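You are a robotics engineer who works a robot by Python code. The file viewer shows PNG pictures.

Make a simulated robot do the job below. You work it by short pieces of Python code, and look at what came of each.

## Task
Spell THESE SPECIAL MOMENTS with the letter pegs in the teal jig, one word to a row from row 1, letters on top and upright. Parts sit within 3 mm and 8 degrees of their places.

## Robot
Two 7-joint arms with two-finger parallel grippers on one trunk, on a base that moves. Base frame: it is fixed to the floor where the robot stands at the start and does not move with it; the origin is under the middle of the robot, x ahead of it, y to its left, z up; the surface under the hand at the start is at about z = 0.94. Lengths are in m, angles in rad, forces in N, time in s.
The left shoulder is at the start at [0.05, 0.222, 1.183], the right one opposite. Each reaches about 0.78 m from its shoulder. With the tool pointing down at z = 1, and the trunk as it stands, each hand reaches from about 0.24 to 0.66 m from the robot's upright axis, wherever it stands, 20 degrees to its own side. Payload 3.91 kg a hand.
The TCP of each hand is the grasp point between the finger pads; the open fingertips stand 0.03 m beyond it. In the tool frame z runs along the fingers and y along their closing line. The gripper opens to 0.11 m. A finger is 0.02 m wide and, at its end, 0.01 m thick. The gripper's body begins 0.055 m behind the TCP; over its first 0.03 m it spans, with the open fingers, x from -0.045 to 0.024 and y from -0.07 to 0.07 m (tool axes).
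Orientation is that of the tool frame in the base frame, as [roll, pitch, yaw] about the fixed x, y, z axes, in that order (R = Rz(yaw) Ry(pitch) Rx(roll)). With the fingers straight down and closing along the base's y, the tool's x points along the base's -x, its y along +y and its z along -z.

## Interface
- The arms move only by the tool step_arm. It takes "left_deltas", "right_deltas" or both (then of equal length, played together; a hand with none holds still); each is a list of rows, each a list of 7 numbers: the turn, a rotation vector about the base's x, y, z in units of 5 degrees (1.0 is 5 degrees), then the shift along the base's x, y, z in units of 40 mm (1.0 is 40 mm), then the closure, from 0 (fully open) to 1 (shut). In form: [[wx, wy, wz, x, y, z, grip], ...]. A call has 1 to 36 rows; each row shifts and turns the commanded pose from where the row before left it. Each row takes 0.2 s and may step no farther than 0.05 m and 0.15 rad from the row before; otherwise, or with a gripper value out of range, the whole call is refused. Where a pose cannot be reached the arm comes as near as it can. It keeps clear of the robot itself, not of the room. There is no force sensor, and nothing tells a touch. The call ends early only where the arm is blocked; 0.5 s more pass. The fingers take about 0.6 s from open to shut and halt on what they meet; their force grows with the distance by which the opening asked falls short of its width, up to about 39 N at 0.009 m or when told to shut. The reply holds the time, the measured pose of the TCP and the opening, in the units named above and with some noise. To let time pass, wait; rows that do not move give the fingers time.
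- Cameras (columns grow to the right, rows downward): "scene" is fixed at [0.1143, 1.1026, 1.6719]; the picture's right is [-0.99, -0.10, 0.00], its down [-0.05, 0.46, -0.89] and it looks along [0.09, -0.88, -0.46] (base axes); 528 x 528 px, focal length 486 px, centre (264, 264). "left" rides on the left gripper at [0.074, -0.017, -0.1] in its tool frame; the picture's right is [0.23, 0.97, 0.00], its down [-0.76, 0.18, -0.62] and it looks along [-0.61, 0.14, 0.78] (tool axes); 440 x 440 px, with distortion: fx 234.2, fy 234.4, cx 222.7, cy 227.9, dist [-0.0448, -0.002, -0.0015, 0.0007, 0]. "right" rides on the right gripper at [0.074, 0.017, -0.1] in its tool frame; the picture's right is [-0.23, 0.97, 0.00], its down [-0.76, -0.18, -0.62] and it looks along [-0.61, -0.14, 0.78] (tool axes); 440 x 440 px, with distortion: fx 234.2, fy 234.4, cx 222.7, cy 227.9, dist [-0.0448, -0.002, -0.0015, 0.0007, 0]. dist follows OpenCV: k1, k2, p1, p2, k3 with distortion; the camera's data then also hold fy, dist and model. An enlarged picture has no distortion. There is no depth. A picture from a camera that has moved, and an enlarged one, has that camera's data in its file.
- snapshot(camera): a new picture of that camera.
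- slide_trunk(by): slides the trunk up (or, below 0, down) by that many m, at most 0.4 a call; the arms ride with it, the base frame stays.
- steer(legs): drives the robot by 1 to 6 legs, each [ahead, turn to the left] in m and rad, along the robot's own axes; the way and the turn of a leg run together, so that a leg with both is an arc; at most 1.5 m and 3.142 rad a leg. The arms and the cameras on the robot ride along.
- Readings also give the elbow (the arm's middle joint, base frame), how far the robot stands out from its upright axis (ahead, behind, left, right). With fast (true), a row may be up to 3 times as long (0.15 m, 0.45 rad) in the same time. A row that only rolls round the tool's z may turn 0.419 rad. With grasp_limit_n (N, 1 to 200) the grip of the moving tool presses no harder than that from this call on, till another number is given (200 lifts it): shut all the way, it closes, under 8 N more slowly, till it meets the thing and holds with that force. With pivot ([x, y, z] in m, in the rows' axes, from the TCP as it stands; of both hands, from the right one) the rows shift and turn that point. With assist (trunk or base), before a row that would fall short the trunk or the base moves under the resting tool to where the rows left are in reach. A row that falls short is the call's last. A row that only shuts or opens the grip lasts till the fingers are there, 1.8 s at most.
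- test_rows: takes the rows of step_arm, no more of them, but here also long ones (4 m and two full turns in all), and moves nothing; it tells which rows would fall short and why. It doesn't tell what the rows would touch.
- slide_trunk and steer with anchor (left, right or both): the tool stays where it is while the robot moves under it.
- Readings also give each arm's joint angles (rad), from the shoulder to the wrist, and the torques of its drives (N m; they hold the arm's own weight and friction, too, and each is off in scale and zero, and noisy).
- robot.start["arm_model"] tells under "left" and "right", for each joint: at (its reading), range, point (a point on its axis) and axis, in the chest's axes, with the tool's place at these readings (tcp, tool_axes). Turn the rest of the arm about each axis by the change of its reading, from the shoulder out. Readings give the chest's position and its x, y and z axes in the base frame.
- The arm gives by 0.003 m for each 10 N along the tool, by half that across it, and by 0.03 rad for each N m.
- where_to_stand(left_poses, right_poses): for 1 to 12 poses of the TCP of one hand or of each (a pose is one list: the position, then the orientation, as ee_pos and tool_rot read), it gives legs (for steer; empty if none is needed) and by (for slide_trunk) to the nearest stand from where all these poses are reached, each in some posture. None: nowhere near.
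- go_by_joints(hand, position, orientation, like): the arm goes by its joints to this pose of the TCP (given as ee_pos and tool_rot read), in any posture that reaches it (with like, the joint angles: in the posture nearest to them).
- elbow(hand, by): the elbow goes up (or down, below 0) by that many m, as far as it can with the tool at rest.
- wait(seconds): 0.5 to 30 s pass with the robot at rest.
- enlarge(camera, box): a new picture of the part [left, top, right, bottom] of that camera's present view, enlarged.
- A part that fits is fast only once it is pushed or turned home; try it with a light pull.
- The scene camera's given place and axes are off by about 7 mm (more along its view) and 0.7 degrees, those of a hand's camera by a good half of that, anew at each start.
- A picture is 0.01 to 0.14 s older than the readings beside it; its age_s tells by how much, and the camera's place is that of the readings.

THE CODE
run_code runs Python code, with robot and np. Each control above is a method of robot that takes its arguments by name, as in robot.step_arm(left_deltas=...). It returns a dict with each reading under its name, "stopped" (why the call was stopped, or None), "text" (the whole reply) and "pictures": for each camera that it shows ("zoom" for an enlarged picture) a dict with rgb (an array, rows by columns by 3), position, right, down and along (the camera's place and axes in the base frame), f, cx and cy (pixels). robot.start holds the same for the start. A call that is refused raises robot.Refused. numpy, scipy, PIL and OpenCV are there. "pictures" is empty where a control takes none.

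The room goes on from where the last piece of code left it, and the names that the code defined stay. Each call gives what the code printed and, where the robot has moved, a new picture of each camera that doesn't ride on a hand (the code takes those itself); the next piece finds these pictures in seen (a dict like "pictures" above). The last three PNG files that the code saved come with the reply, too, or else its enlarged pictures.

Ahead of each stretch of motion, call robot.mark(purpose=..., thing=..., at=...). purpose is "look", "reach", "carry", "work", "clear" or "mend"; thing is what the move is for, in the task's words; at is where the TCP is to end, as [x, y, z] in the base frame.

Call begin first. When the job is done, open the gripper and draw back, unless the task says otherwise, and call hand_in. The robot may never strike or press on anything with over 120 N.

Request:
begin()

```text
The code runs in /workdir/runs/start0.
t: 0.0
left_ee_pos: [0.24, 0.3682, 1.1648]
left_tool_rot: [-3.141, 0.002, 3.14]
left_width: 0.1103
left_joint angles: [0.75, 1.883, -0.188, 2.229, -1.012, 1.862, -2.546]
left_joint torques: [2.85, 6.41, 4.4, -2.34, -0.01, -0.01, 0.0]
left_elbow: [0.0087, 0.5042, 1.2618]
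right_ee_pos: [0.3372, 0.0527, 1.1642]
right_tool_rot: [3.141, 0.002, 3.141]
right_width: 0.11
right_joint angles: [1.813, 0.059, -1.251, 1.621, -1.299, 1.881, -1.497]
right_joint torques: [11.67, 1.34, 6.23, -0.98, -0.03, 0.02, -0.09]
right_elbow: [0.3381, -0.2234, 1.2606]
trunk travel left (down, up): [-0.425, 0.057]
robot x, y, heading: [0.0029, 0.001, 0.004]
stands out: [0.4, 0.293, 0.578, 0.293]
chest position: [-0.0001, -0.0002, 1.1835]
chest axes: [[1.0, 0.0, 0.0], [0.0, 1.0, 0.0], [0.0, 0.0, 1.0]]
at 0 s; pictures: scene
```

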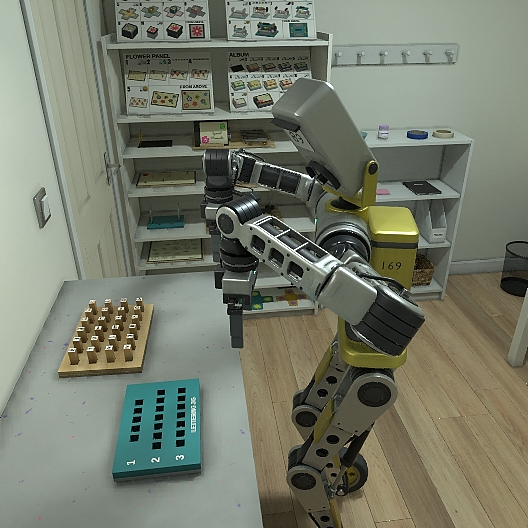

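```python
from PIL import Image
import cv2, json
print({k:v for k,v in robot.start.items() if k not in('pictures','text')})
def save(p,name):
    Image.fromarray(p['rgb']).save(name)
z1=robot.enlarge(camera='scene',box=[50,280,170,400])
z2=robot.enlarge(camera='scene',box=[100,370,220,490])
print(z1['text']); 
for z in (z1,z2):
    p=z['pictures']['zoom']; print({k:v for k,v in p.items() if k!='rgb'},p['rgb'].shape)
save(z1['pictures']['zoom'],'z1.png');save(z2['pictures']['zoom'],'z2.png')
L=robot.snapshot(camera='left');R=robot.snapshot(camera='right')
print(L['pictures'].keys())
pl=L['pictures']['left'];pr=R['pictures']['right']
for p in (pl,pr): print({k:v for k,v in p.items() if k!='rgb'})
Image.fromarray(np.hstack([pl['rgb'],pr['rgb']])).save('h.png')
```

```text
{'stopped': None, 't': 0.0, 'left_ee_pos': [0.24, 0.3682, 1.1648], 'left_tool_rot': [-3.141, 0.002, 3.14], 'left_width': 0.1103, 'left_joint angles': [0.75, 1.883, -0.188, 2.229, -1.012, 1.862, -2.546], 'left_joint torques': [2.85, 6.41, 4.4, -2.34, -0.01, -0.01, 0.0], 'left_elbow': [0.0087, 0.5042, 1.2618], 'right_ee_pos': [0.3372, 0.0527, 1.1642], 'right_tool_rot': [3.141, 0.002, 3.141], 'right_width': 0.11, 'right_joint angles': [1.813, 0.059, -1.251, 1.621, -1.299, 1.881, -1.497], 'right_joint torques': [11.67, 1.34, 6.23, -0.98, -0.03, 0.02, -0.09], 'right_elbow': [0.3381, -0.2234, 1.2606], 'trunk travel left (down, up)': [-0.425, 0.057], 'robot x, y, heading': [0.0029, 0.001, 0.004], 'stands out': [0.4, 0.293, 0.578, 0.293], 'chest position': [-0.0001, -0.0002, 1.1835], 'chest axes': [[1.0, 0.0, 0.0], [0.0, 1.0, 0.0], [0.0, 0.0, 1.0]], 'arm_model': {'left': {'at': [0.74962, 1.88304, -0.18832, 2.22913, -1.01212, 1.86262, -2.54626], 'range': [[-1.15192, 2.96706], [-0.40143, 2.56563], [-2.56563, 2.56563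], [0.03491, 2.51327], [-2.86234, 2.86234], [-2.00713, 2.00713], [-3.00197, 3.00197]], 'point': [[0.05, 0.1578, 0.0], [0.05, 0.2222, 0.0], [0.0313, 0.3072, 0.0201], [0.0045, 0.5066, 0.0777], [0.0846, 0.4729, 0.1144], [0.2398, 0.3678, 0.171], [0.2399, 0.3678, 0.116]], 'axis': [[0.0, -1.0, 0.0], [0.7319, 0.0, 0.6814], [0.2093, -0.9517, -0.2248], [0.4999, 0.3017, -0.8118], [-0.7928, 0.5367, -0.2888], [0.5605, 0.8281, 0.0], [-0.001, 0.0006, 1.0]], 'slides': [False, False, False, False, False, False, False], 'tcp': [0.24, 0.3677, -0.019], 'tool_axes': [[-1.0, -0.0004, -0.001], [-0.0004, 1.0, -0.0006], [0.001, -0.0006, -1.0]]}, 'right': {'at': [1.81357, 0.05882, -1.25088, 1.62089, -1.29887, 1.88164, -1.49749], 'range': [[-1.15192, 2.96706], [-0.40143, 2.56563], [-2.56563, 2.56563], [0.03491, 2.51327], [-2.86234, 2.86234], [-2.00713, 2.00713], [-3.00197, 3.00197]], 'point': [[0.05, -0.1578, 0.0], [0.05, -0.2222, 0.0], [0.1365, -0.2275, 0.0214], [0.3379, -0.2208, 0.0778], [0.3508, -0.1335, 0.1111], [0.3371, 0.0524, 0.1711], [0.3371, 0.0524, 0.1161]], 'axis': [[0.0, -1.0, 0.0], [0.2404, 0.0, -0.9707], [0.969, -0.0589, 0.24], [-0.2461, -0.314, 0.917], [-0.0699, 0.9494, 0.3063], [-0.9973, -0.0735, 0.0001], [-0.0001, 0.0005, -1.0]], 'slides': [False, False, False, False, False, False, False], 'tcp': [0.3371, 0.0525, -0.0189], 'tool_axes': [[-1.0, -0.0002, 0.0001], [-0.0002, 1.0, 0.0005], [-0.0001, 0.0005, -1.0]]}}}
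4.40 times; it has an f, cx and cy of its own
{'position': array([0.1143, 1.1026, 1.6719]), 'right': array([-0.9946, -0.1041,  0.    ]), 'down': array([-0.0481,  0.4591, -0.8871]), 'along': array([ 0.0924, -0.8823, -0.4616]), 'f': 2140.7, 'cx': 941.6, 'cy': -70.4, 'age_s': 0.09} (528, 528, 3)
{'position': array([0.1143, 1.1026, 1.6719]), 'right': array([-0.9946, -0.1041,  0.    ]), 'down': array([-0.0481,  0.4591, -0.8871]), 'along': array([ 0.0924, -0.8823, -0.4616]), 'f': 2140.7, 'cx': 721.6, 'cy': -466.4, 'age_s': 0.09} (528, 528, 3)
dict_keys(['left'])
{'position': array([0.1666, 0.3493, 1.2655]), 'right': array([-2.278e-01,  9.738e-01, -3.000e-04]), 'down': array([0.7614, 0.1784, 0.6233]), 'along': array([ 0.607 ,  0.1416, -0.7819]), 'f': 234.2, 'cx': 222.7, 'cy': 227.9, 'fy': 234.4, 'dist': array([-0.0448, -0.002 , -0.0015,  0.0007,  0.    ]), 'model': 'radial', 'age_s': 0.031}
{'position': array([0.2638, 0.0689, 1.2642]), 'right': array([ 2.255e-01,  9.743e-01, -5.000e-04]), 'down': array([ 0.7621, -0.1761,  0.623 ]), 'along': array([ 0.6068, -0.1409, -0.7822]), 'f': 234.2, 'cx': 222.7, 'cy': 227.9, 'fy': 234.4, 'dist': array([-0.0448, -0.002 , -0.0015,  0.0007,  0.    ]), 'model': 'radial', 'age_s': 0.042}
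at 0 s; pictures: z1.png, z2.png, h.png
```

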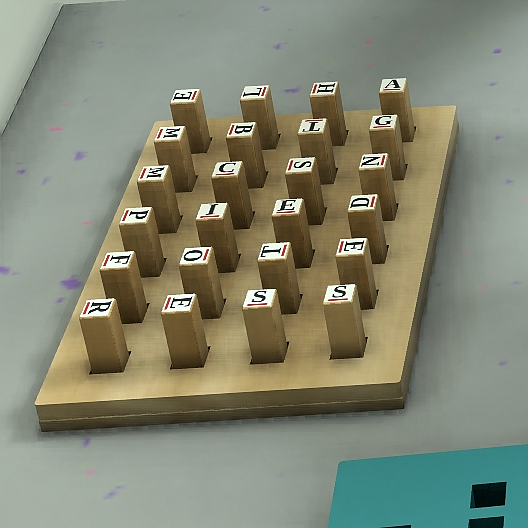

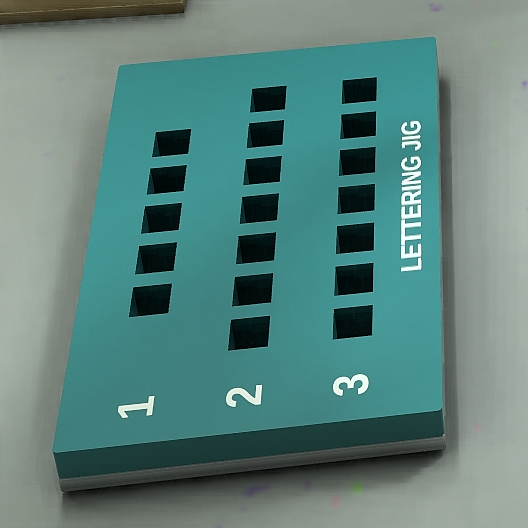

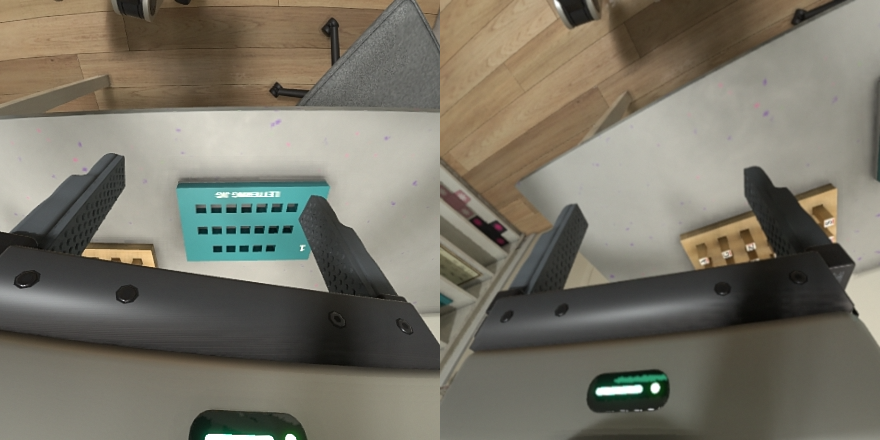

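```python
Z={}
def zoom(cam,box,name=None):
    z=robot.enlarge(camera=cam,box=box); p=z['pictures']['zoom']
    if name: save(p,name); Z[name]=p
    return p
zoom('scene',[82,292,146,328],'a.png');zoom('scene',[66,320,146,368],'b.png')
for k in Z: print(Z[k]['rgb'].shape,Z[k]['f'])
zoom('left',[170,165,340,275],'c.png');print(Z['c.png']['rgb'].shape)
```

```text
(528, 528, 3) 4013.7
(528, 528, 3) 3211.0
(440, 440, 3)
at 0 s; pictures: a.png, b.png, c.png
```

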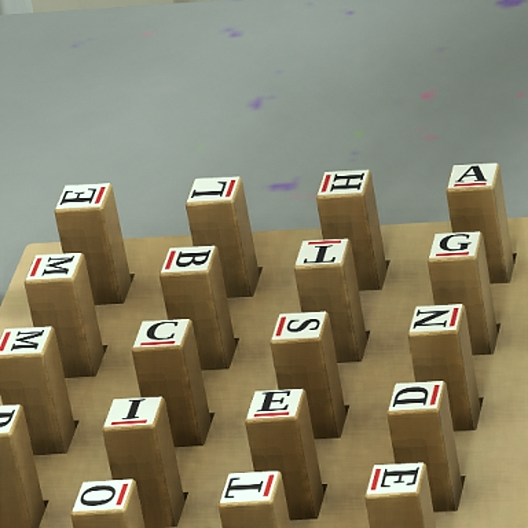

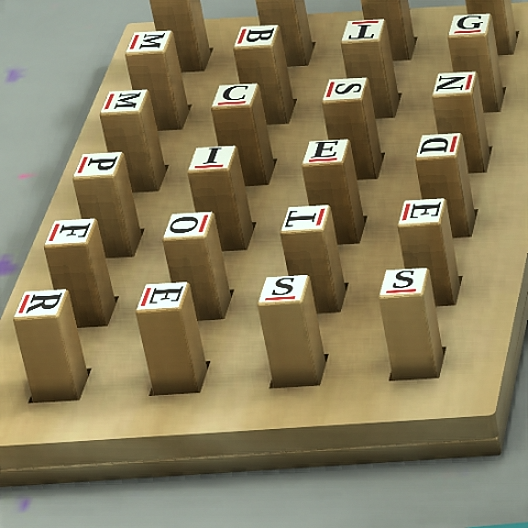

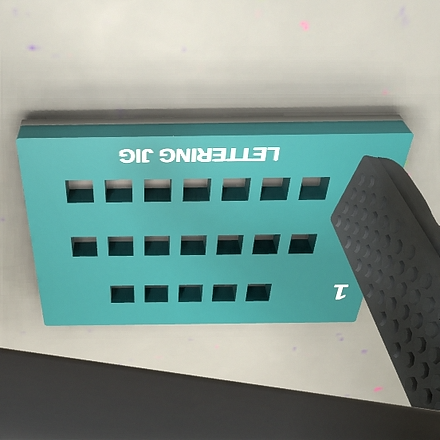

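```python
def ray(p,u,v):
    d=p['along']+p['right']*(u-p['cx'])/p['f']+p['down']*(v-p['cy'])/p.get('fy',p['f'])
    return d/np.linalg.norm(d)
def onz(p,u,v,z):
    d=ray(p,u,v); return p['position']+d*(z-p['position'][2])/d[2]
def proj(p,X):
    X=np.atleast_2d(X)-p['position']
    w=X@p['along']; return np.c_[p['cx']+p['f']*(X@p['right'])/w,p['cy']+p.get('fy',p['f'])*(X@p['down'])/w]
def tri(obs):
    A=np.zeros((3,3));b=np.zeros(3)
    for p,u,v in obs:
        d=ray(p,u,v);M=np.eye(3)-np.outer(d,d);A+=M;b+=M@p['position']
    X=np.linalg.solve(A,b)
    return X,[np.linalg.norm(np.cross(X-p['position'],ray(p,u,v))) for p,u,v in obs]
s2=z2['pictures']['zoom'];s1=z1['pictures']['zoom'];c=Z['c.png']
for a,b in [((359,90),(79,191)),((352,323),(313,188)),((268,98),(84,246)),((249,333),(302,243)),((171,143),(122,294)),((150,300),(258,292))]:
    print(tri([(s2,*a),(c,*b)]))
zoom('left',[190,195,263,268],'d.png');zoom('left',[245,195,318,268],'e.png')
zoom('right',[230,170,410,290],'f.png')
```

```text
(array([0.36054441, 0.36097822, 0.98226988]), [np.float64(0.0012079153507266397), np.float64(0.0012079153507266415)])
(array([0.33021211, 0.49167539, 0.97813716]), [np.float64(0.0007892000805609083), np.float64(0.0007892000805608016)])
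(array([0.40073939, 0.37069597, 0.98176867]), [np.float64(0.001780906733057481), np.float64(0.0017809067330572747)])
(array([0.37015253, 0.50158978, 0.97817721]), [np.float64(0.0013559057399464348), np.float64(0.0013559057399463318)])
(array([0.43643838, 0.40226533, 0.98025596]), [np.float64(0.001815619552002188), np.float64(0.0018156195520024415)])
(array([0.41579015, 0.48965169, 0.9784236 ]), [np.float64(0.001714952405295131), np.float64(0.0017149524052949045)])
at 0 s; pictures: d.png, e.png, f.png
```

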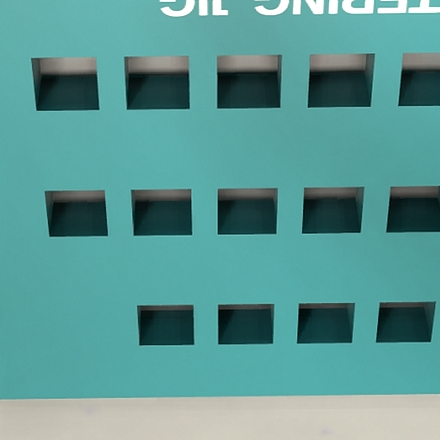

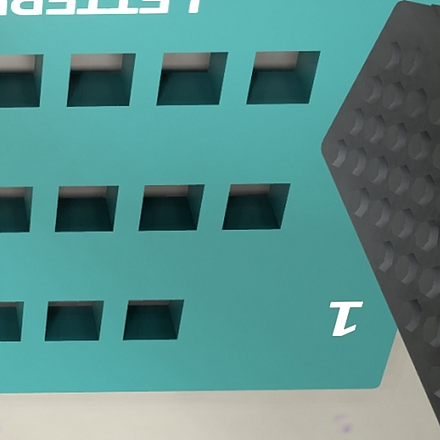

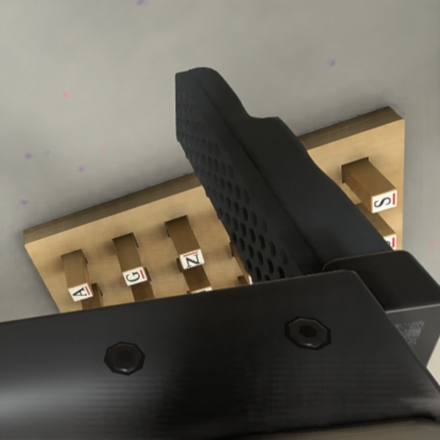

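```python
f=Z['f.png']
for nm,a,b in [('A',(394,85),(80,292)),('G',(384,121),(134,276)),('N',(374,160),(191,259)),('S',(340,293),(383,199)),('rack c',(456,106),(24,232)),('rack c2',(401,381),(404,119))]:
    print(nm,tri([(s1,*a),(f,*b)]))
tops=[[(186,96),(256,92),(325,88),(394,85)],[(170,132),(242,128),(313,125),(384,121)],[(154,171),(228,168),(301,164),(374,160)],[(137,214),(212,210),(288,206),(364,202)],[(118,259),(196,255),(274,250),(352,246)],[(98,307),(179,302),(260,298),(340,293)]]
for r in tops: print([np.round(onz(s1,*q,1.005)[:2],4).tolist() for q in r])
zoom('right',[245,225,318,298],'g.png');zoom('scene',[100,330,150,380],'h.png');zoom('scene',[100,440,150,490],'i.png')
```

```text
A (array([0.54373661, 0.07062353, 1.00979505]), [np.float64(0.002403508291522695), np.float64(0.0024035082915226037)])
G (array([0.53757818, 0.10688257, 1.00858144]), [np.float64(0.002148337910070574), np.float64(0.0021483379100706128)])
N (array([0.53118346, 0.14354749, 1.0071202 ]), [np.float64(0.0016675474984054312), np.float64(0.0016675474984054325)])
S (array([0.51082948, 0.25596646, 1.0024068 ]), [np.float64(0.0011083868105985601), np.float64(0.0011083868105985896)])
rack c (array([0.51700382, 0.03979632, 0.97542983]), [np.float64(0.00563595273552609), np.float64(0.005635952735525893)])
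rack c2 (array([0.47726682, 0.27862095, 0.96875118]), [np.float64(0.001373447184091196), np.float64(0.0013734471840910895)])
[[0.667, 0.0846], [0.6279, 0.076], [0.589, 0.0675], [0.5496, 0.06]]
[[0.66, 0.1228], [0.6208, 0.1145], [0.5815, 0.1072], [0.5423, 0.0988]]
[[0.6521, 0.1619], [0.6124, 0.1548], [0.5736, 0.1467], [0.5344, 0.1386]]
[[0.6435, 0.2024], [0.6049, 0.1946], [0.5656, 0.1867], [0.526, 0.1788]]
[[0.6357, 0.2422], [0.5968, 0.2346], [0.5579, 0.2262], [0.5185, 0.2185]]
[[0.6278, 0.2821], [0.5889, 0.2739], [0.5494, 0.2665], [0.5106, 0.2582]]
at 0 s; pictures: g.png, h.png, i.png
```

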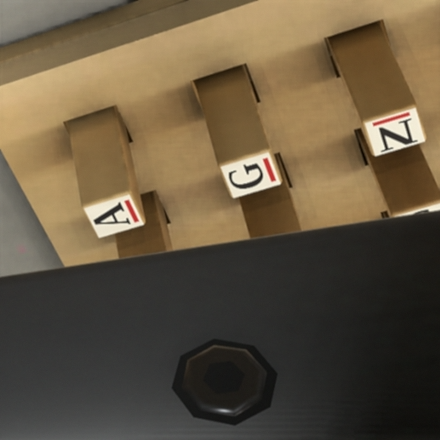

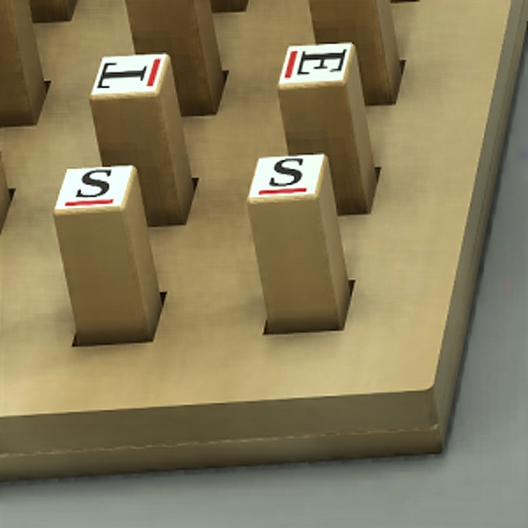

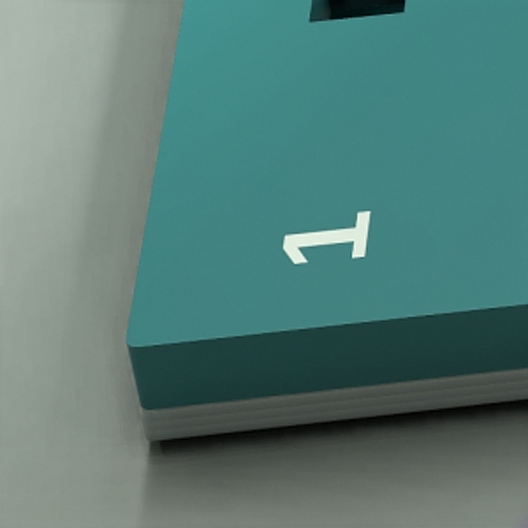

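```python
sc=robot.snapshot(camera='scene')['pictures']['scene']
for q in [(213,277),(240,400),(262,527),(65,281),(0,415)]: print(q,onz(sc,*q,0.94))
import math
D=math.radians
def pose(x,y,z,psi): return [x,y,z,math.pi,0,D(psi)]
P=[pose(.667,.085,1.015,-78),pose(.667,.085,1.08,102),pose(.628,.282,1.015,102),pose(.589,.274,1.08,-78),pose(.55,.06,1.015,12),pose(.51,.258,1.015,12),pose(.33,.492,1.015,102),pose(.33,.492,1.08,-78),pose(.416,.49,1.015,-78),pose(.36,.36,1.015,102),pose(.36,.36,1.015,-78)]
r=robot.where_to_stand(left_poses=P);print(r['text'])
zoom('scene',[230,330,430,528],'a.png')
```

```text
(213, 277) [ 0.40895599 -0.19305926  0.94      ]
(240, 400) [0.24634492 0.33022886 0.94      ]
(262, 527) [0.16911389 0.60981214 0.94      ]
(65, 281) [ 0.85356392 -0.12121332  0.94      ]
(0, 415) [0.72727234 0.42395733 0.94      ]
legs: [[0.075, 0.0], [0.0, -0.524]]
by: 0.0
at 0 s; pictures: scene, a.png
```

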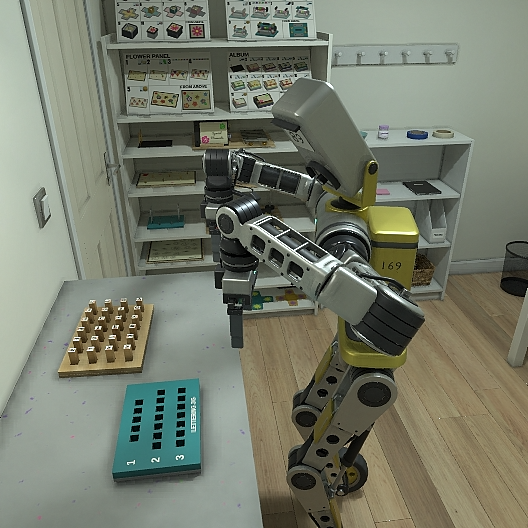

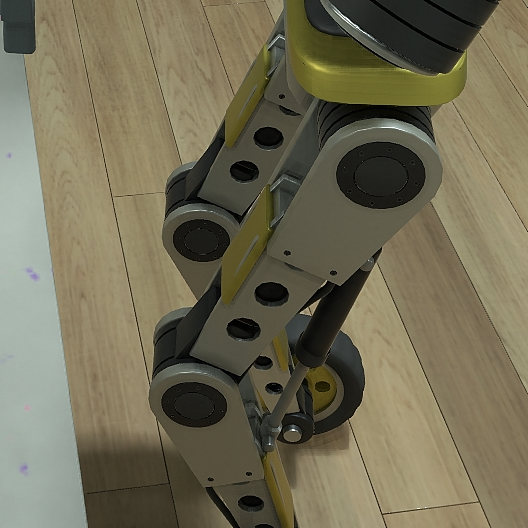

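```python
from scipy.spatial.transform import Rotation as Rot
from scipy.optimize import least_squares
AM=robot.start['arm_model']['left']
def fk(q):
    R=np.eye(3);t=np.zeros(3);pts=[]
    for i in range(7):
        a=np.array(AM['axis'][i]);a=a/np.linalg.norm(a);p=np.array(AM['point'][i])
        pts.append(R@p+t)
        Ri=Rot.from_rotvec(a*(q[i]-AM['at'][i])).as_matrix()
        t=R@(p-Ri@p)+t;R=R@Ri
    return R@np.array(AM['tcp'])+t,R@np.array(AM['tool_axes']).T,pts
lo,hi=np.array(AM['range']).T
def Rpsi(psi): return Rot.from_euler('xyz',[math.pi,0,D(psi)]).as_matrix()
def ik(p,R,stand,q0):
    Rb=Rot.from_euler('z',stand[2]).as_matrix();pc=Rb.T@(np.array(p)-[stand[0],stand[1],1.1835]);Rc=Rb.T@R
    def res(q):
        a,b,_=fk(q);return np.r_[(a-pc)*100,Rot.from_matrix(b@Rc.T).as_rotvec()*20,0.02*((q-(lo+hi)/2)/((hi-lo)/2))**3]
    s=least_squares(res,np.clip(q0,lo+.01,hi-.01),bounds=(lo,hi));return s.x,np.linalg.norm(s.fun[:6]),Rb@fk(s.x)[2][3]+[stand[0],stand[1],1.1835]
for stand in [(0.05,-0.008,-0.33)]:
    for p in P:
        q0=np.array(AM['at']);q0[6]=p[5]
        q,e,el=ik(p[:3],Rpsi(math.degrees(p[5])),stand,q0);print(np.round(p[:3],3),round(math.degrees(p[5])),np.round(q,2),round(e,3),np.round(el,2))
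for q,y in [((288,482),0.17),((292,415),-0.17),((340,365),0.12),((368,470),-0.25)]:
    d=ray(sc,*q);print(q,sc['position']+d*(y-sc['position'][1])/d[1])
zoom('left',[0,0,440,200],'a.png');zoom('right',[0,0,440,250],'b.png')
```

```text
[0.667 0.085 1.015] -78 [ 1.72  0.7  -1.76  1.18 -1.43  1.53 -0.56] 0.0 [0.45 0.28 1.22]
[0.667 0.085 1.08 ] 102 [-1.04  2.57  0.85  1.14 -1.    1.42  2.47] 0.0 [0.43 0.25 1.3 ]
[0.628 0.282 1.015] 102 [-0.72  2.19  0.3   1.43 -1.    1.18  2.17] 0.0 [0.37 0.37 1.3 ]
[0.589 0.274 1.08 ] -78 [-0.45  2.11  0.3   1.6  -1.08  1.37 -0.85] 0.0 [0.33 0.4  1.32]
[0.55  0.06  1.015] 12 [ 1.77  0.87 -1.77  1.77 -1.45  1.5   1.43] 0.0 [0.43 0.32 1.22]
[0.51  0.258 1.015] 12 [-0.19  1.97  0.01  2.01 -1.29  1.24  0.97] 0.0 [0.3  0.43 1.29]
[0.33  0.492 1.015] 102 [ 1.1   2.44 -1.42  2.02 -1.31  1.28  1.67] 0.0 [0.06 0.44 1.28]
[0.33  0.492 1.08 ] -78 [ 1.23  2.45 -1.22  1.97 -1.28  1.58 -1.46] 0.0 [0.05 0.45 1.26]
[0.416 0.49  1.015] -78 [ 0.87  2.19 -1.23  1.82 -1.24  1.25 -1.39] 0.0 [0.14 0.46 1.29]
[0.36  0.36  1.015] 102 [ 1.05  2.29 -1.23  2.36 -1.37  1.3   2.22] 0.0 [0.1  0.46 1.28]
[0.36  0.36  1.015] -78 [ 1.1   2.28 -1.24  2.36 -1.39  1.33 -0.92] 0.0 [0.1  0.46 1.27]
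(288, 482) [0.14409676 0.17       0.49661949]
(292, 415) [ 0.14881558 -0.17        0.41441405]
(340, 365) [0.02504938 0.12       0.88194689]
(368, 470) [-0.15346481 -0.25        0.07727306]
at 0 s; pictures: a.png, b.png
```

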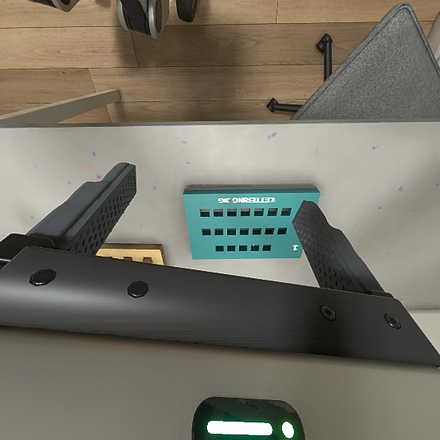

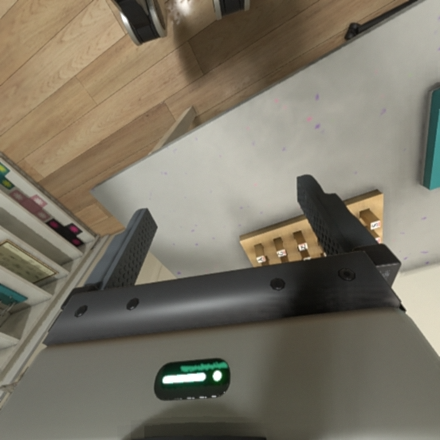

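```python
lib=r'''
import numpy as np, math, cv2
from scipy.ndimage import map_coordinates, gaussian_filter, gaussian_filter1d
from scipy.spatial.transform import Rotation as Rot
from scipy.optimize import least_squares
from PIL import Image
def rz(a): return np.array([[math.cos(a),-math.sin(a),0],[math.sin(a),math.cos(a),0],[0,0,1]])
def camR(p):
    R=np.c_[p['right'],p['down'],p['along']];u,s,vt=np.linalg.svd(R);return u@vt
class Cam:
    def __init__(s,R,t,f,cx,cy): s.R,s.t,s.f,s.cx,s.cy=R,t,f,cx,cy
    def proj(s,X):
        Y=(np.atleast_2d(X)-s.t)@s.R; return np.c_[s.cx+s.f*Y[:,0]/Y[:,2],s.cy+s.f*Y[:,1]/Y[:,2]]
    def ray(s,u,v):
        d=s.R@np.array([(u-s.cx)/s.f,(v-s.cy)/s.f,1]);return d/np.linalg.norm(d)
    def onz(s,u,v,z):
        d=s.ray(u,v);return s.t+d*(z-s.t[2])/d[2]
SQ=np.array([[1,1,0],[-1,1,0],[-1,-1,0],[1,-1,0]])*0.5
def square(c,yaw,w): return c+(SQ*w)@rz(yaw).T
def samp(img,P): return map_coordinates(img,[P[...,1]-0.5,P[...,0]-0.5],order=1,mode='nearest')
def fit_square(img,Q,sign,search,chk=None,minc=18):
    # Q: 4x2 predicted corners. sign=+1: inside brighter. returns list of (edge,u,v)
    H,W=img.shape
    if Q.min()<3 or Q[:,0].max()>W-3 or Q[:,1].max()>H-3: return []
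    c=Q.mean(0);S=np.arange(-search-8,search+8.01,0.25);off=np.zeros(2)
    E=[]
    for e in range(4):
        a,b=Q[e],Q[(e+1)%4];t=(b-a)/np.linalg.norm(b-a);n=np.array([t[1],-t[0]])
        if n@((a+b)/2-c)<0:n=-n
        E.append((a,b,n))
    def prof(a,b,n,l0,l1,S):
        L=np.linspace(l0,l1,14)[:,None,None];P=a+(b-a)*L+n*S[None,:,None]
        return samp(img,P).mean(0)
    for it in range(2):
        G=[-sign*gaussian_filter1d(prof(a+off,b+off,n,.2,.8,S),5,order=1)*4 for a,b,n in E]
        r=search if it==0 else 3
        g=np.arange(-r,r+.01,0.5);dx,dy=np.meshgrid(g,g)
        sc=sum(np.sqrt(np.clip(np.interp(n[0]*dx+n[1]*dy,S,Gk),0,None)) for (a,b,n),Gk in zip(E,G))
        i=np.unravel_index(sc.argmax(),sc.shape);off=off+[dx[i],dy[i]]
    out=[];S=np.arange(-7,7.01,0.25)
    for e,(a,b,n) in enumerate(E):
        o=[]
        for l0,l1 in((.15,.5),(.5,.85)):
            pr=prof(a+off,b+off,n,l0,l1,S);g=-sign*gaussian_filter1d(pr,3,order=1)*4
            m=np.abs(S)<=3.5;k=np.where(m)[0][g[m].argmax()]
            if abs(S[k])>3.3: continue
            if sign*(pr[k-8]-pr[k+8])<minc: continue
            d=0.5*(g[k-1]-g[k+1])/(g[k-1]-2*g[k]+g[k+1]-1e-9)
            P=a+off+(b-a)*(l0+l1)/2+n*(S[k]+d*.25)
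            if chk is not None and not chk(P,n,(b-a)*(l1-l0)/2): continue
            o.append((e,P[0],P[1]))
        if len(o)==2: out+=o
    return out if len(out)>=6 else []
'''
open('lib.py','w').write(lib);exec(lib)
for i in range(4):
    p=robot.snapshot(camera='left');print({k:v for k,v in p.items() if k not in('pictures',)},p['pictures']['left']['position'],p['pictures']['left']['along'])
p=zoom('left',[190,195,263,268]);print({k:v for k,v in p.items() if k!='rgb'})
print(Z['d.png']['rgb'][[20,85,62,150],[100,160,160,200]], Z['h.png']['rgb'][[172,250,370],[75,100,200]])
```

```text
{'stopped': None, 'text': 'taken', 'taken': ''} [0.1666 0.3493 1.2655] [ 0.607   0.1416 -0.7819]
{'stopped': None, 'text': 'taken', 'taken': ''} [0.1666 0.3493 1.2655] [ 0.607   0.1416 -0.7819]
{'stopped': None, 'text': 'taken', 'taken': ''} [0.1666 0.3493 1.2655] [ 0.607   0.1416 -0.7819]
{'stopped': None, 'text': 'taken', 'taken': ''} [0.1666 0.3493 1.2655] [ 0.607   0.1416 -0.7819]
{'position': array([0.1666, 0.3493, 1.2655]), 'right': array([-2.278e-01,  9.738e-01, -3.000e-04]), 'down': array([0.7614, 0.1784, 0.6233]), 'along': array([ 0.607 ,  0.1416, -0.7819]), 'f': 1407.8, 'cx': 196.9, 'cy': 198.0, 'age_s': 0.031}
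[[101 180 177]
 [ 27  56  56]
 [160 157 149]
 [ 90 172 168]] [[241 255 253]
 [117  96  58]
 [183 163 109]]
at 0 s; pictures: 025_zoom.png
```

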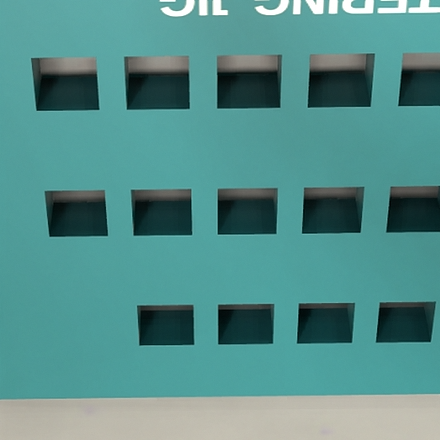

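```python
lib2=r'''
NH=[5,7,7]
HOLES=[(r,k) for r in range(3) for k in range(NH[r])]
PEGS=[(i,j) for i in range(6) for j in range(4)]
class Model: pass
def newmodel():
    M=Model()
    M.jig=np.array([0.385,0.436,0.978,0.23,0.022,0.041,0.016])  # x y z yaw a b w
    M.rack=np.array([0.5885,0.1705,1.005,0.20,0.040,0.040,0.013]) # x y ztop yaw px py wlabel
    M.peg={k:np.zeros(3) for k in PEGS}
    M.cam={c:np.zeros(7) for c in('scene','left','right')}
    M.stop={}
    return M
def hole_c(J,h):
    r,k=h;return J[:3]+rz(J[3])@np.array([(1-r)*J[5],((NH[r]-1)/2-k)*J[4],0])
def peg_c(K,d,g):
    i,j=g;return K[:3]+rz(K[3])@np.array([(1.5-j)*K[4]+d[0],(i-2.5)*K[5]+d[1],0])
def mkcam(pic,cam,sv):
    R=pic['R'];t=pic['position'];c=cam
    t=t+R@c[:3];R=R@Rot.from_rotvec(c[3:6]).as_matrix()
    if sv is not None:
        dR=Rot.from_rotvec(sv[3:]).as_matrix();t=pic['tcp']+dR@(t-pic['tcp'])+sv[:3];R=dR@R
    return Cam(R,t,pic['f']*(1+c[6]),pic['cx'],pic['cy'])
def getcam(M,pic): return mkcam(pic,M.cam[pic['cam']],M.stop.get(pic['stop']) if pic['cam']!='scene' else None)
def objQ(M,o):
    if o[0]=='h': return square(hole_c(M.jig,o[1]),M.jig[3],M.jig[6])
    return square(peg_c(M.rack,M.peg[o[1]],o[1]),M.rack[3]+M.peg[o[1]][2],M.rack[6])
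def detect(M,pic,objs,search_mm=2.5):
    rgb=pic['rgb'].astype(float);C=getcam(M,pic)
    Ih=rgb[...,1]+rgb[...,2]-1.3*rgb[...,0];Ip=rgb[...,2]
    obs=[]
    for o in objs:
        X=objQ(M,o);dist=(X.mean(0)-C.t)@C.R[:,2]
        if dist<0.03: continue
        Q=C.proj(X);s=max(3,search_mm*1e-3*C.f/dist)
        if o[0]=='h':
            def chk(P,n,t):
                A=P+n*3+t*np.linspace(-1,1,5)[:,None];r,g=samp(rgb[...,0],A),samp(rgb[...,1],A)
                return ((g-r)>25).all() and (g>70).all()
            e=fit_square(Ih,Q,-1,s,chk)
        else:
            def chk(P,n,t):
                A=P-n*1.5+t*np.linspace(-1,1,5)[:,None]
                return np.median(samp(Ip,A))>150
            e=fit_square(Ip,Q,1,s,chk)
        obs+=[(o,)+x for x in e]
    pic['obs']=obs;return len(set(x[0] for x in obs))
def picres(M,pic):
    if not pic['obs']: return np.zeros(0)
    if 'oi' not in pic or pic['oi'][0] is not pic['obs']:
        os_=sorted(set(x[0] for x in pic['obs']));ix={o:i for i,o in enumerate(os_)}
        pic['oi']=(pic['obs'],os_,np.array([ix[x[0]]*4+x[1] for x in pic['obs']]),np.array([ix[x[0]]*4+(x[1]+1)%4 for x in pic['obs']]),np.array([x[2:] for x in pic['obs']]))
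    _,os_,ia,ib,P=pic['oi'];C=getcam(M,pic)
    cache=getattr(M,'cache',None)
    Q=C.proj(np.vstack([cache[o] if cache else objQ(M,o) for o in os_]));a=Q[ia];t=Q[ib]-a;t/=np.linalg.norm(t,axis=1)[:,None]
    return (P-a)[:,0]*t[:,1]-(P-a)[:,1]*t[:,0]
def draw(M,pic,name=None,objs=None):
    im=pic['rgb'].copy();C=getcam(M,pic)
    for o in (objs or sorted(set(x[0] for x in pic['obs']))):
        cv2.polylines(im,[np.round((C.proj(objQ(M,o))-.5)*16).astype(np.int32)],True,(255,0,255),1,cv2.LINE_AA,4)
    for x in pic['obs']: cv2.circle(im,(int(x[2]),int(x[3])),1,(255,255,0),-1)
    if name: Image.fromarray(im).save(name)
    return im
def BA(M,pics,sstop=(0.0004,0.002),loose={},fixcam=False,verbose=True,sig=0.6):
    from scipy.sparse import lil_matrix
    pics=[p for p in pics if p['obs']]
    stops=sorted(set(p['stop'] for p in pics if p['cam']!='scene'),key=str)
    for s in stops: M.stop.setdefault(s,np.zeros(6))
    blocks=[('jig',None,7),('rack',None,7)]+[('peg',g,3) for g in PEGS]+[('cam',c,7) for c in M.cam]+[('stop',s,6) for s in stops]
    idx={};n=0
    for a,b,m in blocks: idx[a,b]=slice(n,n+m);n+=m
    get=lambda a,b:getattr(M,a) if b is None else getattr(M,a)[b]
    x0=np.concatenate([get(a,b) for a,b,m in blocks]);mu=np.zeros(n);sg=np.ones(n)
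    mu[:14]=x0[:14];sg[:14]=0.05
    for a,b,m in blocks:
        if a=='peg': sg[idx[a,b]]=[.0005,.0005,.03]
        if a=='cam': sg[idx[a,b]]=[.005,.005,.008,.008,.008,.008,.003] if b=='scene' else [.003,.003,.004,.005,.005,.005,.003]
        if a=='stop': sg[idx[a,b]]=loose.get(b,[sstop[0]]*3+[sstop[1]]*3)
    def setx(x):
        for a,b,m in blocks:
            if b is None: setattr(M,a,x[idx[a,b]].copy())
            else: getattr(M,a)[b]=x[idx[a,b]].copy()
    allo=sorted(set(x[0] for p in pics for x in p['obs']))
    def res(x):
        setx(x);M.cache={o:objQ(M,o) for o in allo};out=[]
        for p in pics:
            r=picres(M,p)/sig;out.append(np.sign(r)*np.sqrt(4*np.log1p(r*r/4)))
        M.cache=None
        return np.concatenate(out+[(x-mu)/sg])
    m=len(res(x0));Sp=lil_matrix((m,n),dtype=int);k=0
    for p in pics:
        L=len(p['obs']);Sp[k:k+L,idx['cam',p['cam']]]=1
        if p['cam']!='scene':Sp[k:k+L,idx['stop',p['stop']]]=1
        for i,x in enumerate(p['obs']):
            if x[0][0]=='h':Sp[k+i,0:7]=1
            else: Sp[k+i,7:14]=1;Sp[k+i,idx['peg',x[0][1]]]=1
        k+=L
    for i in range(n):Sp[k+i,i]=1
    from scipy.optimize._numdiff import approx_derivative,group_columns
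    Sp=Sp.tocsr();gr=group_columns(Sp)
    x=x0.copy();lam=1e-6;r=res(x)
    for it in range(40):
        J=approx_derivative(res,x,method='2-point',abs_step=1e-7,f0=r,sparsity=(Sp,gr));H=(J.T@J).toarray();g=J.T@r
        for _ in range(12):
            dx=-np.linalg.solve(H+lam*np.diag(np.diag(H)),g);r2=res(x+dx)
            if r2@r2<r@r:break
            lam*=10
        else: break
        gain=r@r-r2@r2;x=x+dx;r=r2;lam=max(lam/10,1e-12)
        if gain<0.02:break
    setx(x);sd=np.sqrt(np.diag(np.linalg.inv(H)));M.sd={k:sd[v] for k,v in idx.items()}
    if verbose:
        np.set_printoptions(precision=4,suppress=True,linewidth=160)
        print('jig',M.jig*[1e3,1e3,1e3,57.296,1e3,1e3,1e3],sd[:4]*[1e3,1e3,1e3,57.3]);print('rack',M.rack*[1e3,1e3,1e3,57.296,1e3,1e3,1e3],sd[7:11]*[1e3,1e3,1e3,57.3])
        for c in M.cam: print(c,np.round(M.cam[c]*1e3,2),np.round(sd[idx['cam',c]]*1e3,2))
        for s in stops[-8:]: print('stop',s,np.round(M.stop[s]*1e3,2))
        print('rms',[(len(p['obs']),round(float(np.median(np.abs(picres(M,p)))),2)) for p in pics[-14:]])
'''
open('lib2.py','w').write(lib2);exec(lib2)
M=newmodel();PICS=[]
def grab(cam,box,stop,tcp=None):
    p=dict(zoom(cam,[int(b) for b in box]));p.update(cam=cam,stop=stop,R=camR(p),tcp=None if tcp is None else np.array(tcp),obs=[]);return p
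AH=[('h',h) for h in HOLES];AP=[('p',g) for g in PEGS]
st=robot.start
PICS+=[grab('scene',[120,380,200,460],0),grab('scene',[62,290,146,374],0),grab('left',[185,175,305,295],'L0',st['left_ee_pos']),grab('right',[245,195,395,345],'R0',st['right_ee_pos'])]
# coarse start from hand-picked points
def seed(M):
    from scipy.optimize import least_squares
    hs=[(2,6),(2,0),(1,6),(1,0),(0,4),(0,0)];A=[(359,90),(352,323),(268,98),(249,333),(171,143),(150,300)];B=[(79,191),(313,188),(84,246),(302,243),(122,294),(258,292)]
    mk=lambda p,cn,x:mkcam(dict(p,R=camR(p)),np.r_[x,0],None)
    def res(x):
        J=np.r_[x[:6],0.016];K=np.r_[x[6:10],.04,.04,.013];cs,cl,cr=x[10:16],x[16:22],x[22:28]
        X=np.array([hole_c(J,h) for h in hs]);Y=np.array([peg_c(K,[0,0],g) for g in PEGS]);Y2=np.array([peg_c(K,[0,0],g) for g in [(0,3),(1,3),(2,3),(5,3)]])
        return np.r_[(mk(s2,0,cs).proj(X)-A).ravel(),(mk(c,0,cl).proj(X)-B).ravel(),(mk(s1,0,cs).proj(Y)-np.array(tops).reshape(-1,2)).ravel(),(mk(f,0,cr).proj(Y2)-[(80,292),(134,276),(191,259),(383,199)]).ravel(),cs/.007,cl/.004,cr/.004]
    s=least_squares(res,np.r_[M.jig[:6],M.rack[:4],np.zeros(18)],x_scale=.001);x=s.x
    M.jig[:6]=x[:6];M.rack[:4]=x[6:10];M.cam['scene'][:6]=x[10:16];M.cam['left'][:6]=x[16:22];M.cam['right'][:6]=x[22:28];print(np.round(x,4),np.abs(s.fun).max())
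seed(M)
for it in range(2):
    print([detect(M,p,o,1.5) for p,o in zip(PICS,[AH,AP,AH,[('p',g) for g in [(0,3),(1,3),(2,3),(5,3)]]])]);BA(M,PICS)
draw(M,PICS[0],'a.png');draw(M,PICS[1],'b.png');Image.fromarray(np.hstack([draw(M,PICS[2]),draw(M,PICS[3])])).save('c.png')
```

```text
[ 3.956e-01  4.407e-01  9.672e-01  2.441e-01  2.300e-02  4.190e-02
  5.994e-01  1.799e-01  9.921e-01  2.030e-01  3.000e-04  4.900e-03
  4.100e-03 -8.100e-03 -1.020e-02 -2.100e-03  6.000e-04  1.700e-03
  4.300e-03 -1.000e-04  0.000e+00  1.200e-03 -1.900e-03  1.000e-04
 -5.500e-03  5.000e-04  5.000e-04  2.000e-03] 1.4513759571732108
[19, 24, 19, 4]
jig [394.955  441.6508 969.1684  13.7262  22.8665  41.8447  15.8935] [3.1671 2.8651 4.5809 0.1905]
rack [598.3772 180.0439 993.3885  11.4624  39.9724  39.8415  13.6395] [4.1798 3.2923 3.6928 0.2101]
scene [  0.63   2.85   2.58 -10.21  -9.08   2.49   1.41] [3.25 3.16 7.75 1.84 2.95 1.76 2.78]
left [ 0.87  0.38  5.62 -4.09  1.81  4.26  1.06] [2.84 2.37 2.68 2.75 2.88 2.96 2.87]
right [-1.79  0.98 -6.13  2.72 -0.48 -1.41 -0.76] [2.89 2.32 3.16 4.32 4.76 3.01 2.96]
stop L0 [ 0.04  0.02 -0.04  0.74 -0.47 -0.38]
stop R0 [-0.03 -0.03  0.06 -0.01  0.5   0.19]
rms [(152, 0.06), (178, 0.23), (152, 0.04), (32, 0.52)]
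[19, 23, 19, 4]
jig [395.0835 441.7069 969.1533  13.7379  22.8756  41.8647  15.9006] [3.1654 2.8647 4.5787 0.1897]
rack [598.7171 180.1364 993.3705  11.4653  40.0539  39.8732  13.8994] [4.1712 3.2732 3.6852 0.2088]
scene [  0.59   2.66   2.25 -10.24  -9.13   2.27   1.25] [3.24 3.12 7.75 1.79 2.94 1.75 2.78]
left [ 0.84  0.45  5.58 -4.17  1.9   4.12  1.05] [2.84 2.37 2.67 2.73 2.88 2.96 2.87]
right [-1.82  0.85 -6.01  2.05 -0.51 -1.21 -0.81] [2.89 2.32 3.13 4.29 4.67 3.   2.96]
stop L0 [ 0.04  0.02 -0.04  0.74 -0.48 -0.35]
stop R0 [-0.03 -0.03  0.06 -0.02  0.38  0.16]
rms [(152, 0.06), (170, 0.08), (152, 0.04), (32, 0.34)]
at 0 s; pictures: a.png, b.png, c.png
```

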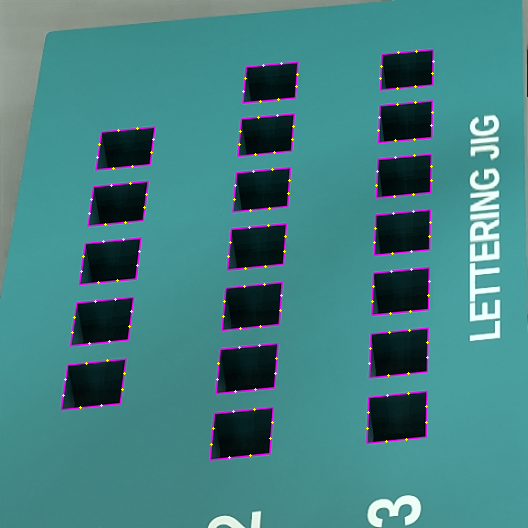

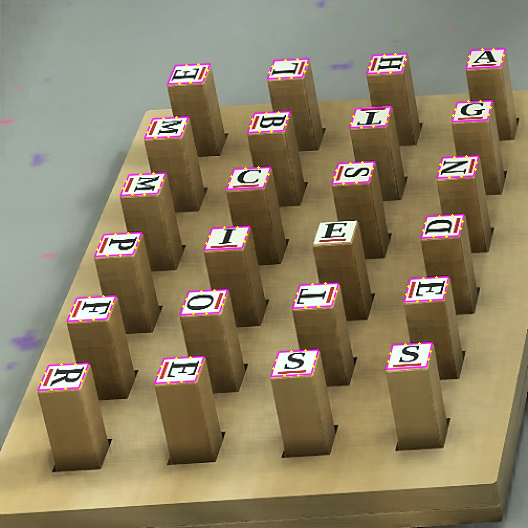

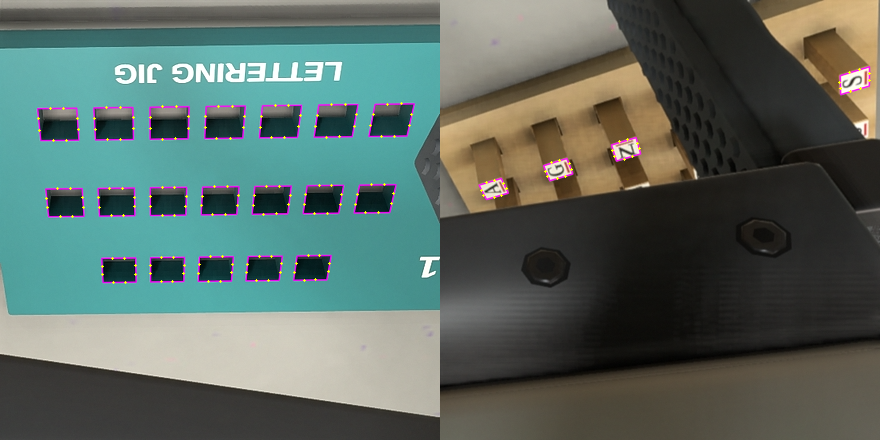

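```python
def sc_cam(p): return mkcam(dict(p,R=camR(p)),M.cam['scene'],None)
Ch=sc_cam(Z['h.png']);Ci=sc_cam(Z['i.png'])
c53=peg_c(M.rack,M.peg[(5,3)],(5,3));print(c53)
for z in (0.955,0.957,0.959,0.961):
    A=np.array([Ch.onz(*q,z) for q in[(263,334),(344,330),(355,281)]]);print(z,(A[0]+A[2])/2,np.linalg.norm(A[0]-A[1]),np.linalg.norm(A[2]-A[1]))
def drop(C,q0,z0,q1):
    X=C.onz(*q0,z0);zs=np.arange(0.9,1.0,.0002);e=[np.linalg.norm(C.proj([X[0],X[1],z])[0]-q1) for z in zs];return zs[np.argmin(e)],min(e)
print('jig',drop(Ci,(131,345),M.jig[2],(143,410)),drop(Ci,(131,345),M.jig[2],(149,441)))
print('rack',drop(Ch,(433,388),.957,(438,425)),drop(Ch,(433,388),.957,(443,452)))
A=[Ch.onz(*q,M.rack[2]-.001) for q in[(247,201),(320,197)]];print('peg w',np.linalg.norm(A[0]-A[1]))
def labelimg(M,pic,g,n=84,w=0.016,c=None,yaw=None):
    c=peg_c(M.rack,M.peg[g],g) if c is None else c;yaw=M.jig[3] if yaw is None else yaw
    Q=getcam(M,pic).proj(square(c,yaw,w))-.5
    H=cv2.getPerspectiveTransform(np.float32(Q),np.float32([[0,0],[0,n],[n,n],[n,0]]))
    return cv2.warpPerspective(pic['rgb'],H,(n,n),flags=cv2.INTER_CUBIC)
im=np.vstack([np.hstack([labelimg(M,PICS[1],(i,j),130) for i in range(5,-1,-1)]) for j in range(4)]);Image.fromarray(im).save('a.png')
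zoom('left',[40,140,160,260],'b.png');zoom('scene',[205,270,285,350],'c.png')
```

```text
[0.5201 0.2657 0.9934]
0.955 [0.5218 0.2623 0.955 ] 0.017171145317061685 0.01658703236505478
0.957 [0.5207 0.2646 0.957 ] 0.01712301367174848 0.016540538019811556
0.959 [0.5195 0.267  0.959 ] 0.01707488202643532 0.016494043674568113
0.961 [0.5184 0.2693 0.961 ] 0.017026750381122092 0.01644754932932513
jig (np.float64(0.9537999999999941), np.float64(2.5208400606961394)) (np.float64(0.9463999999999949), np.float64(3.451479305578839))
rack (np.float64(0.9469999999999948), np.float64(0.9018166626296344)) (np.float64(0.9395999999999957), np.float64(0.23755245301810135))
peg w 0.015169712943213532
at 0 s; pictures: a.png, b.png, c.png
```

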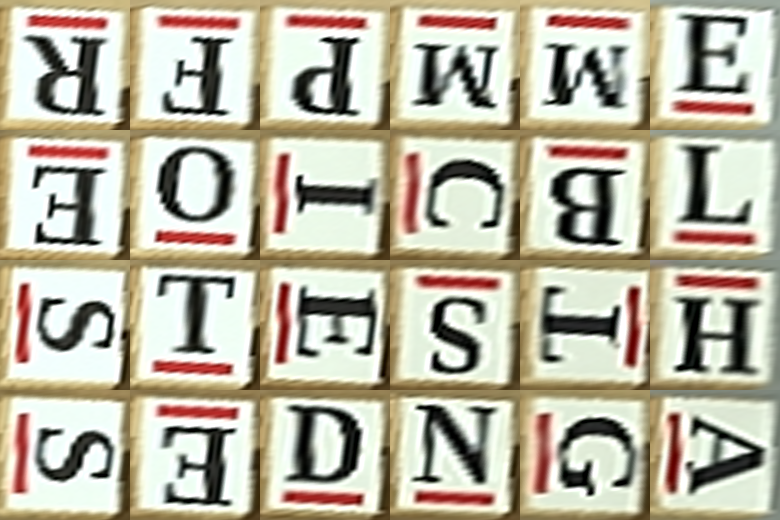

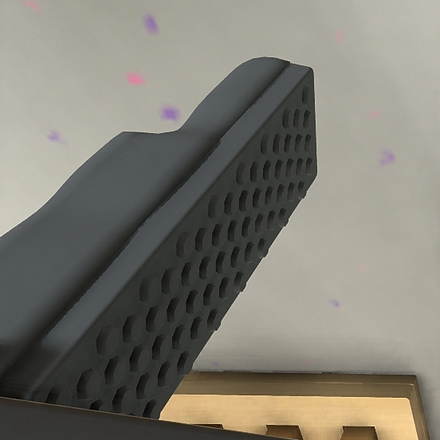

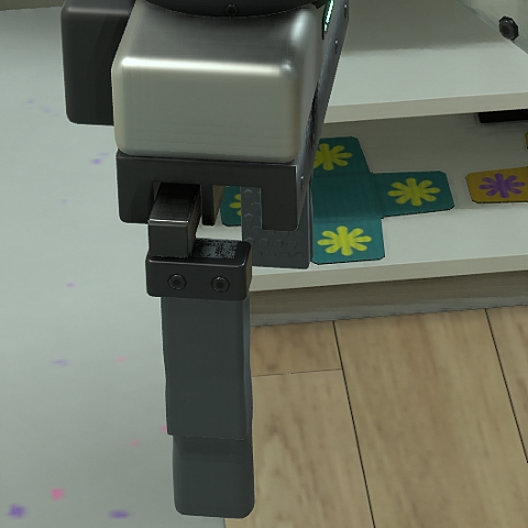

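```python
robot.mark(purpose='reach',thing='letter peg T',at=[0.397,0.262,1.165])
r=robot.steer(legs=[[0.055,-0.33]]);print(r['text'])
last=r
def tool(r,h='left'): return np.array(r[h+'_ee_pos']),Rot.from_euler('xyz',r[h+'_tool_rot']).as_matrix()
pl=robot.snapshot(camera='left')['pictures']['left'];pr=robot.snapshot(camera='right')['pictures']['right']
for rr,p in((st,L['pictures']['left']),(r,pl)):
    t,R_=tool(rr);print(R_.T@(p['position']-t),(R_.T@camR(p)).round(4).tolist())
Image.fromarray(np.hstack([pl['rgb'],pr['rgb']])).save('h.png')
```

```text
t: 1.7
left_ee_pos: [0.4, 0.2615, 1.1636]
left_tool_rot: [-3.141, -0.001, 2.813]
left_width: 0.1103
left_joint angles: [0.749, 1.881, -0.188, 2.229, -1.014, 1.862, -2.546]
left_joint torques: [2.68, 6.63, 4.56, -2.26, 0.0, 0.01, 0.04]
left_elbow: [0.2209, 0.4687, 1.2574]
right_ee_pos: [0.3894, -0.0684, 1.1639]
right_tool_rot: [3.141, 0.002, 2.815]
right_width: 0.11
right_joint angles: [1.813, 0.059, -1.251, 1.621, -1.299, 1.881, -1.497]
right_joint torques: [12.12, 1.17, 6.33, -0.98, 0.01, 0.05, -0.09]
right_elbow: [0.3039, -0.3265, 1.2607]
trunk travel left (down, up): [-0.425, 0.057]
robot x, y, heading: [0.0543, -0.0071, -0.327]
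stands out: [0.4, 0.293, 0.578, 0.293]
chest position: [0.0544, -0.0098, 1.1824]
chest axes: [[0.9467, -0.3221, -0.0003], [0.3221, 0.9467, 0.0002], [0.0002, -0.0003, 1.0]]
[ 0.0732 -0.0191 -0.1008] [[0.2293, -0.7623, -0.6052], [0.9734, 0.1792, 0.1431], [-0.0006, -0.6219, 0.7831]]
[ 0.0729 -0.0176 -0.1003] [[0.2286, -0.7612, -0.6069], [0.9735, 0.1791, 0.142], [0.0006, -0.6233, 0.782]]
at 2 s; pictures: scene, h.png
```

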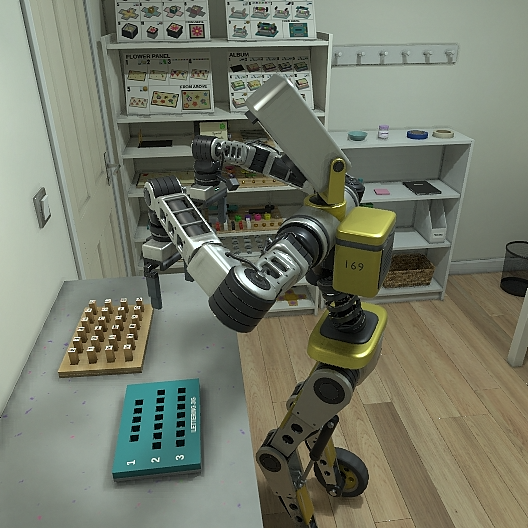

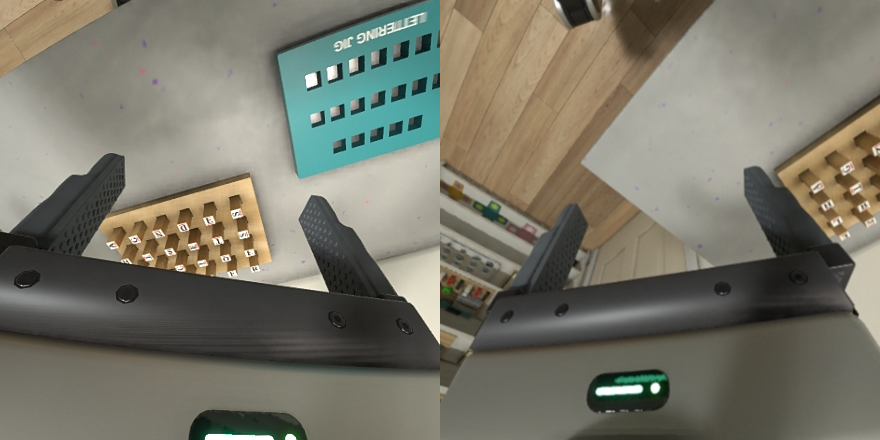

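```python
def autobox(cam,X,minw=74,pad=4):
    p=robot.snapshot(camera=cam)['pictures'][cam];C=mkcam(dict(p,R=camR(p)),M.cam[cam],None)
    Y=(np.atleast_2d(X)-C.t)@C.R;xy=Y[:,:2]/Y[:,2:];r2=(xy**2).sum(1)[:,None]
    if cam!='scene': xy=xy*(1-0.0448*r2-0.002*r2*r2)
    Q=xy*C.f+[C.cx,C.cy];N=p['rgb'].shape[0];Q=np.clip(Q,0,N)
    c=(Q.min(0)+Q.max(0))/2;w=min(N,max(minw,(Q.max(0)-Q.min(0)).max()+2*pad));w=int(w)
    l=np.clip(np.round(c-w/2),0,N-w).astype(int);return [l[0],l[1],l[0]+w,l[1]+w]
def ptsof(objs): return np.vstack([objQ(M,o) for o in objs])
new=[grab('left',[290,30,440,180],'L1',r['left_ee_pos']),grab('left',[170,190,270,290],'L1',r['left_ee_pos']),grab('left',[100,200,190,290],'L1',r['left_ee_pos']),grab('right',[345,150,440,245],'R1',r['right_ee_pos'])]
PICS+=new
for it,s in enumerate((5,1.5)):
    print([detect(M,p,o,s) for p,o in zip(new,[AH,AP,AP,AP])]);BA(M,PICS,verbose=it==1)
Image.fromarray(np.vstack([np.hstack([draw(M,p) for p in new[:2]]),np.hstack([draw(M,p) for p in new[2:]])])).save('c.png')
```

```text
[16, 12, 7, 8]
[16, 12, 6, 8]
jig [395.6292 440.8992 967.7435  13.6967  22.949   41.9052  15.9459] [2.1295 2.4892 2.8101 0.1442]
rack [596.8628 183.3442 995.8776  11.4652  39.8827  39.8958  13.8231] [2.608  1.9801 2.7414 0.162 ]
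scene [-0.69  5.73  2.37 -7.64 -7.97  2.55  0.65] [3.05 2.49 5.44 0.91 2.26 1.31 2.45]
left [-0.43  0.71  5.46 -3.72  2.61  5.77  1.44] [1.96 1.81 2.33 1.85 2.1  2.31 2.2 ]
right [ 0.54 -0.2  -9.33  0.33  0.71 -1.31 -1.7 ] [1.63 1.89 2.3  2.56 2.65 2.55 2.79]
stop L0 [-0.09  0.04 -0.3  -0.5   1.13  0.2 ]
stop L1 [ 0.11 -0.08  0.27  0.98 -1.88 -0.65]
stop R0 [-0.03 -0.07  0.09  0.08  0.33 -0.39]
stop R1 [ 0.    0.09 -0.01 -0.23 -0.23  0.61]
rms [(152, 0.06), (170, 0.09), (152, 0.04), (32, 0.4), (128, 0.05), (96, 0.08), (48, 0.08), (60, 0.15)]
at 2 s; pictures: c.png
```

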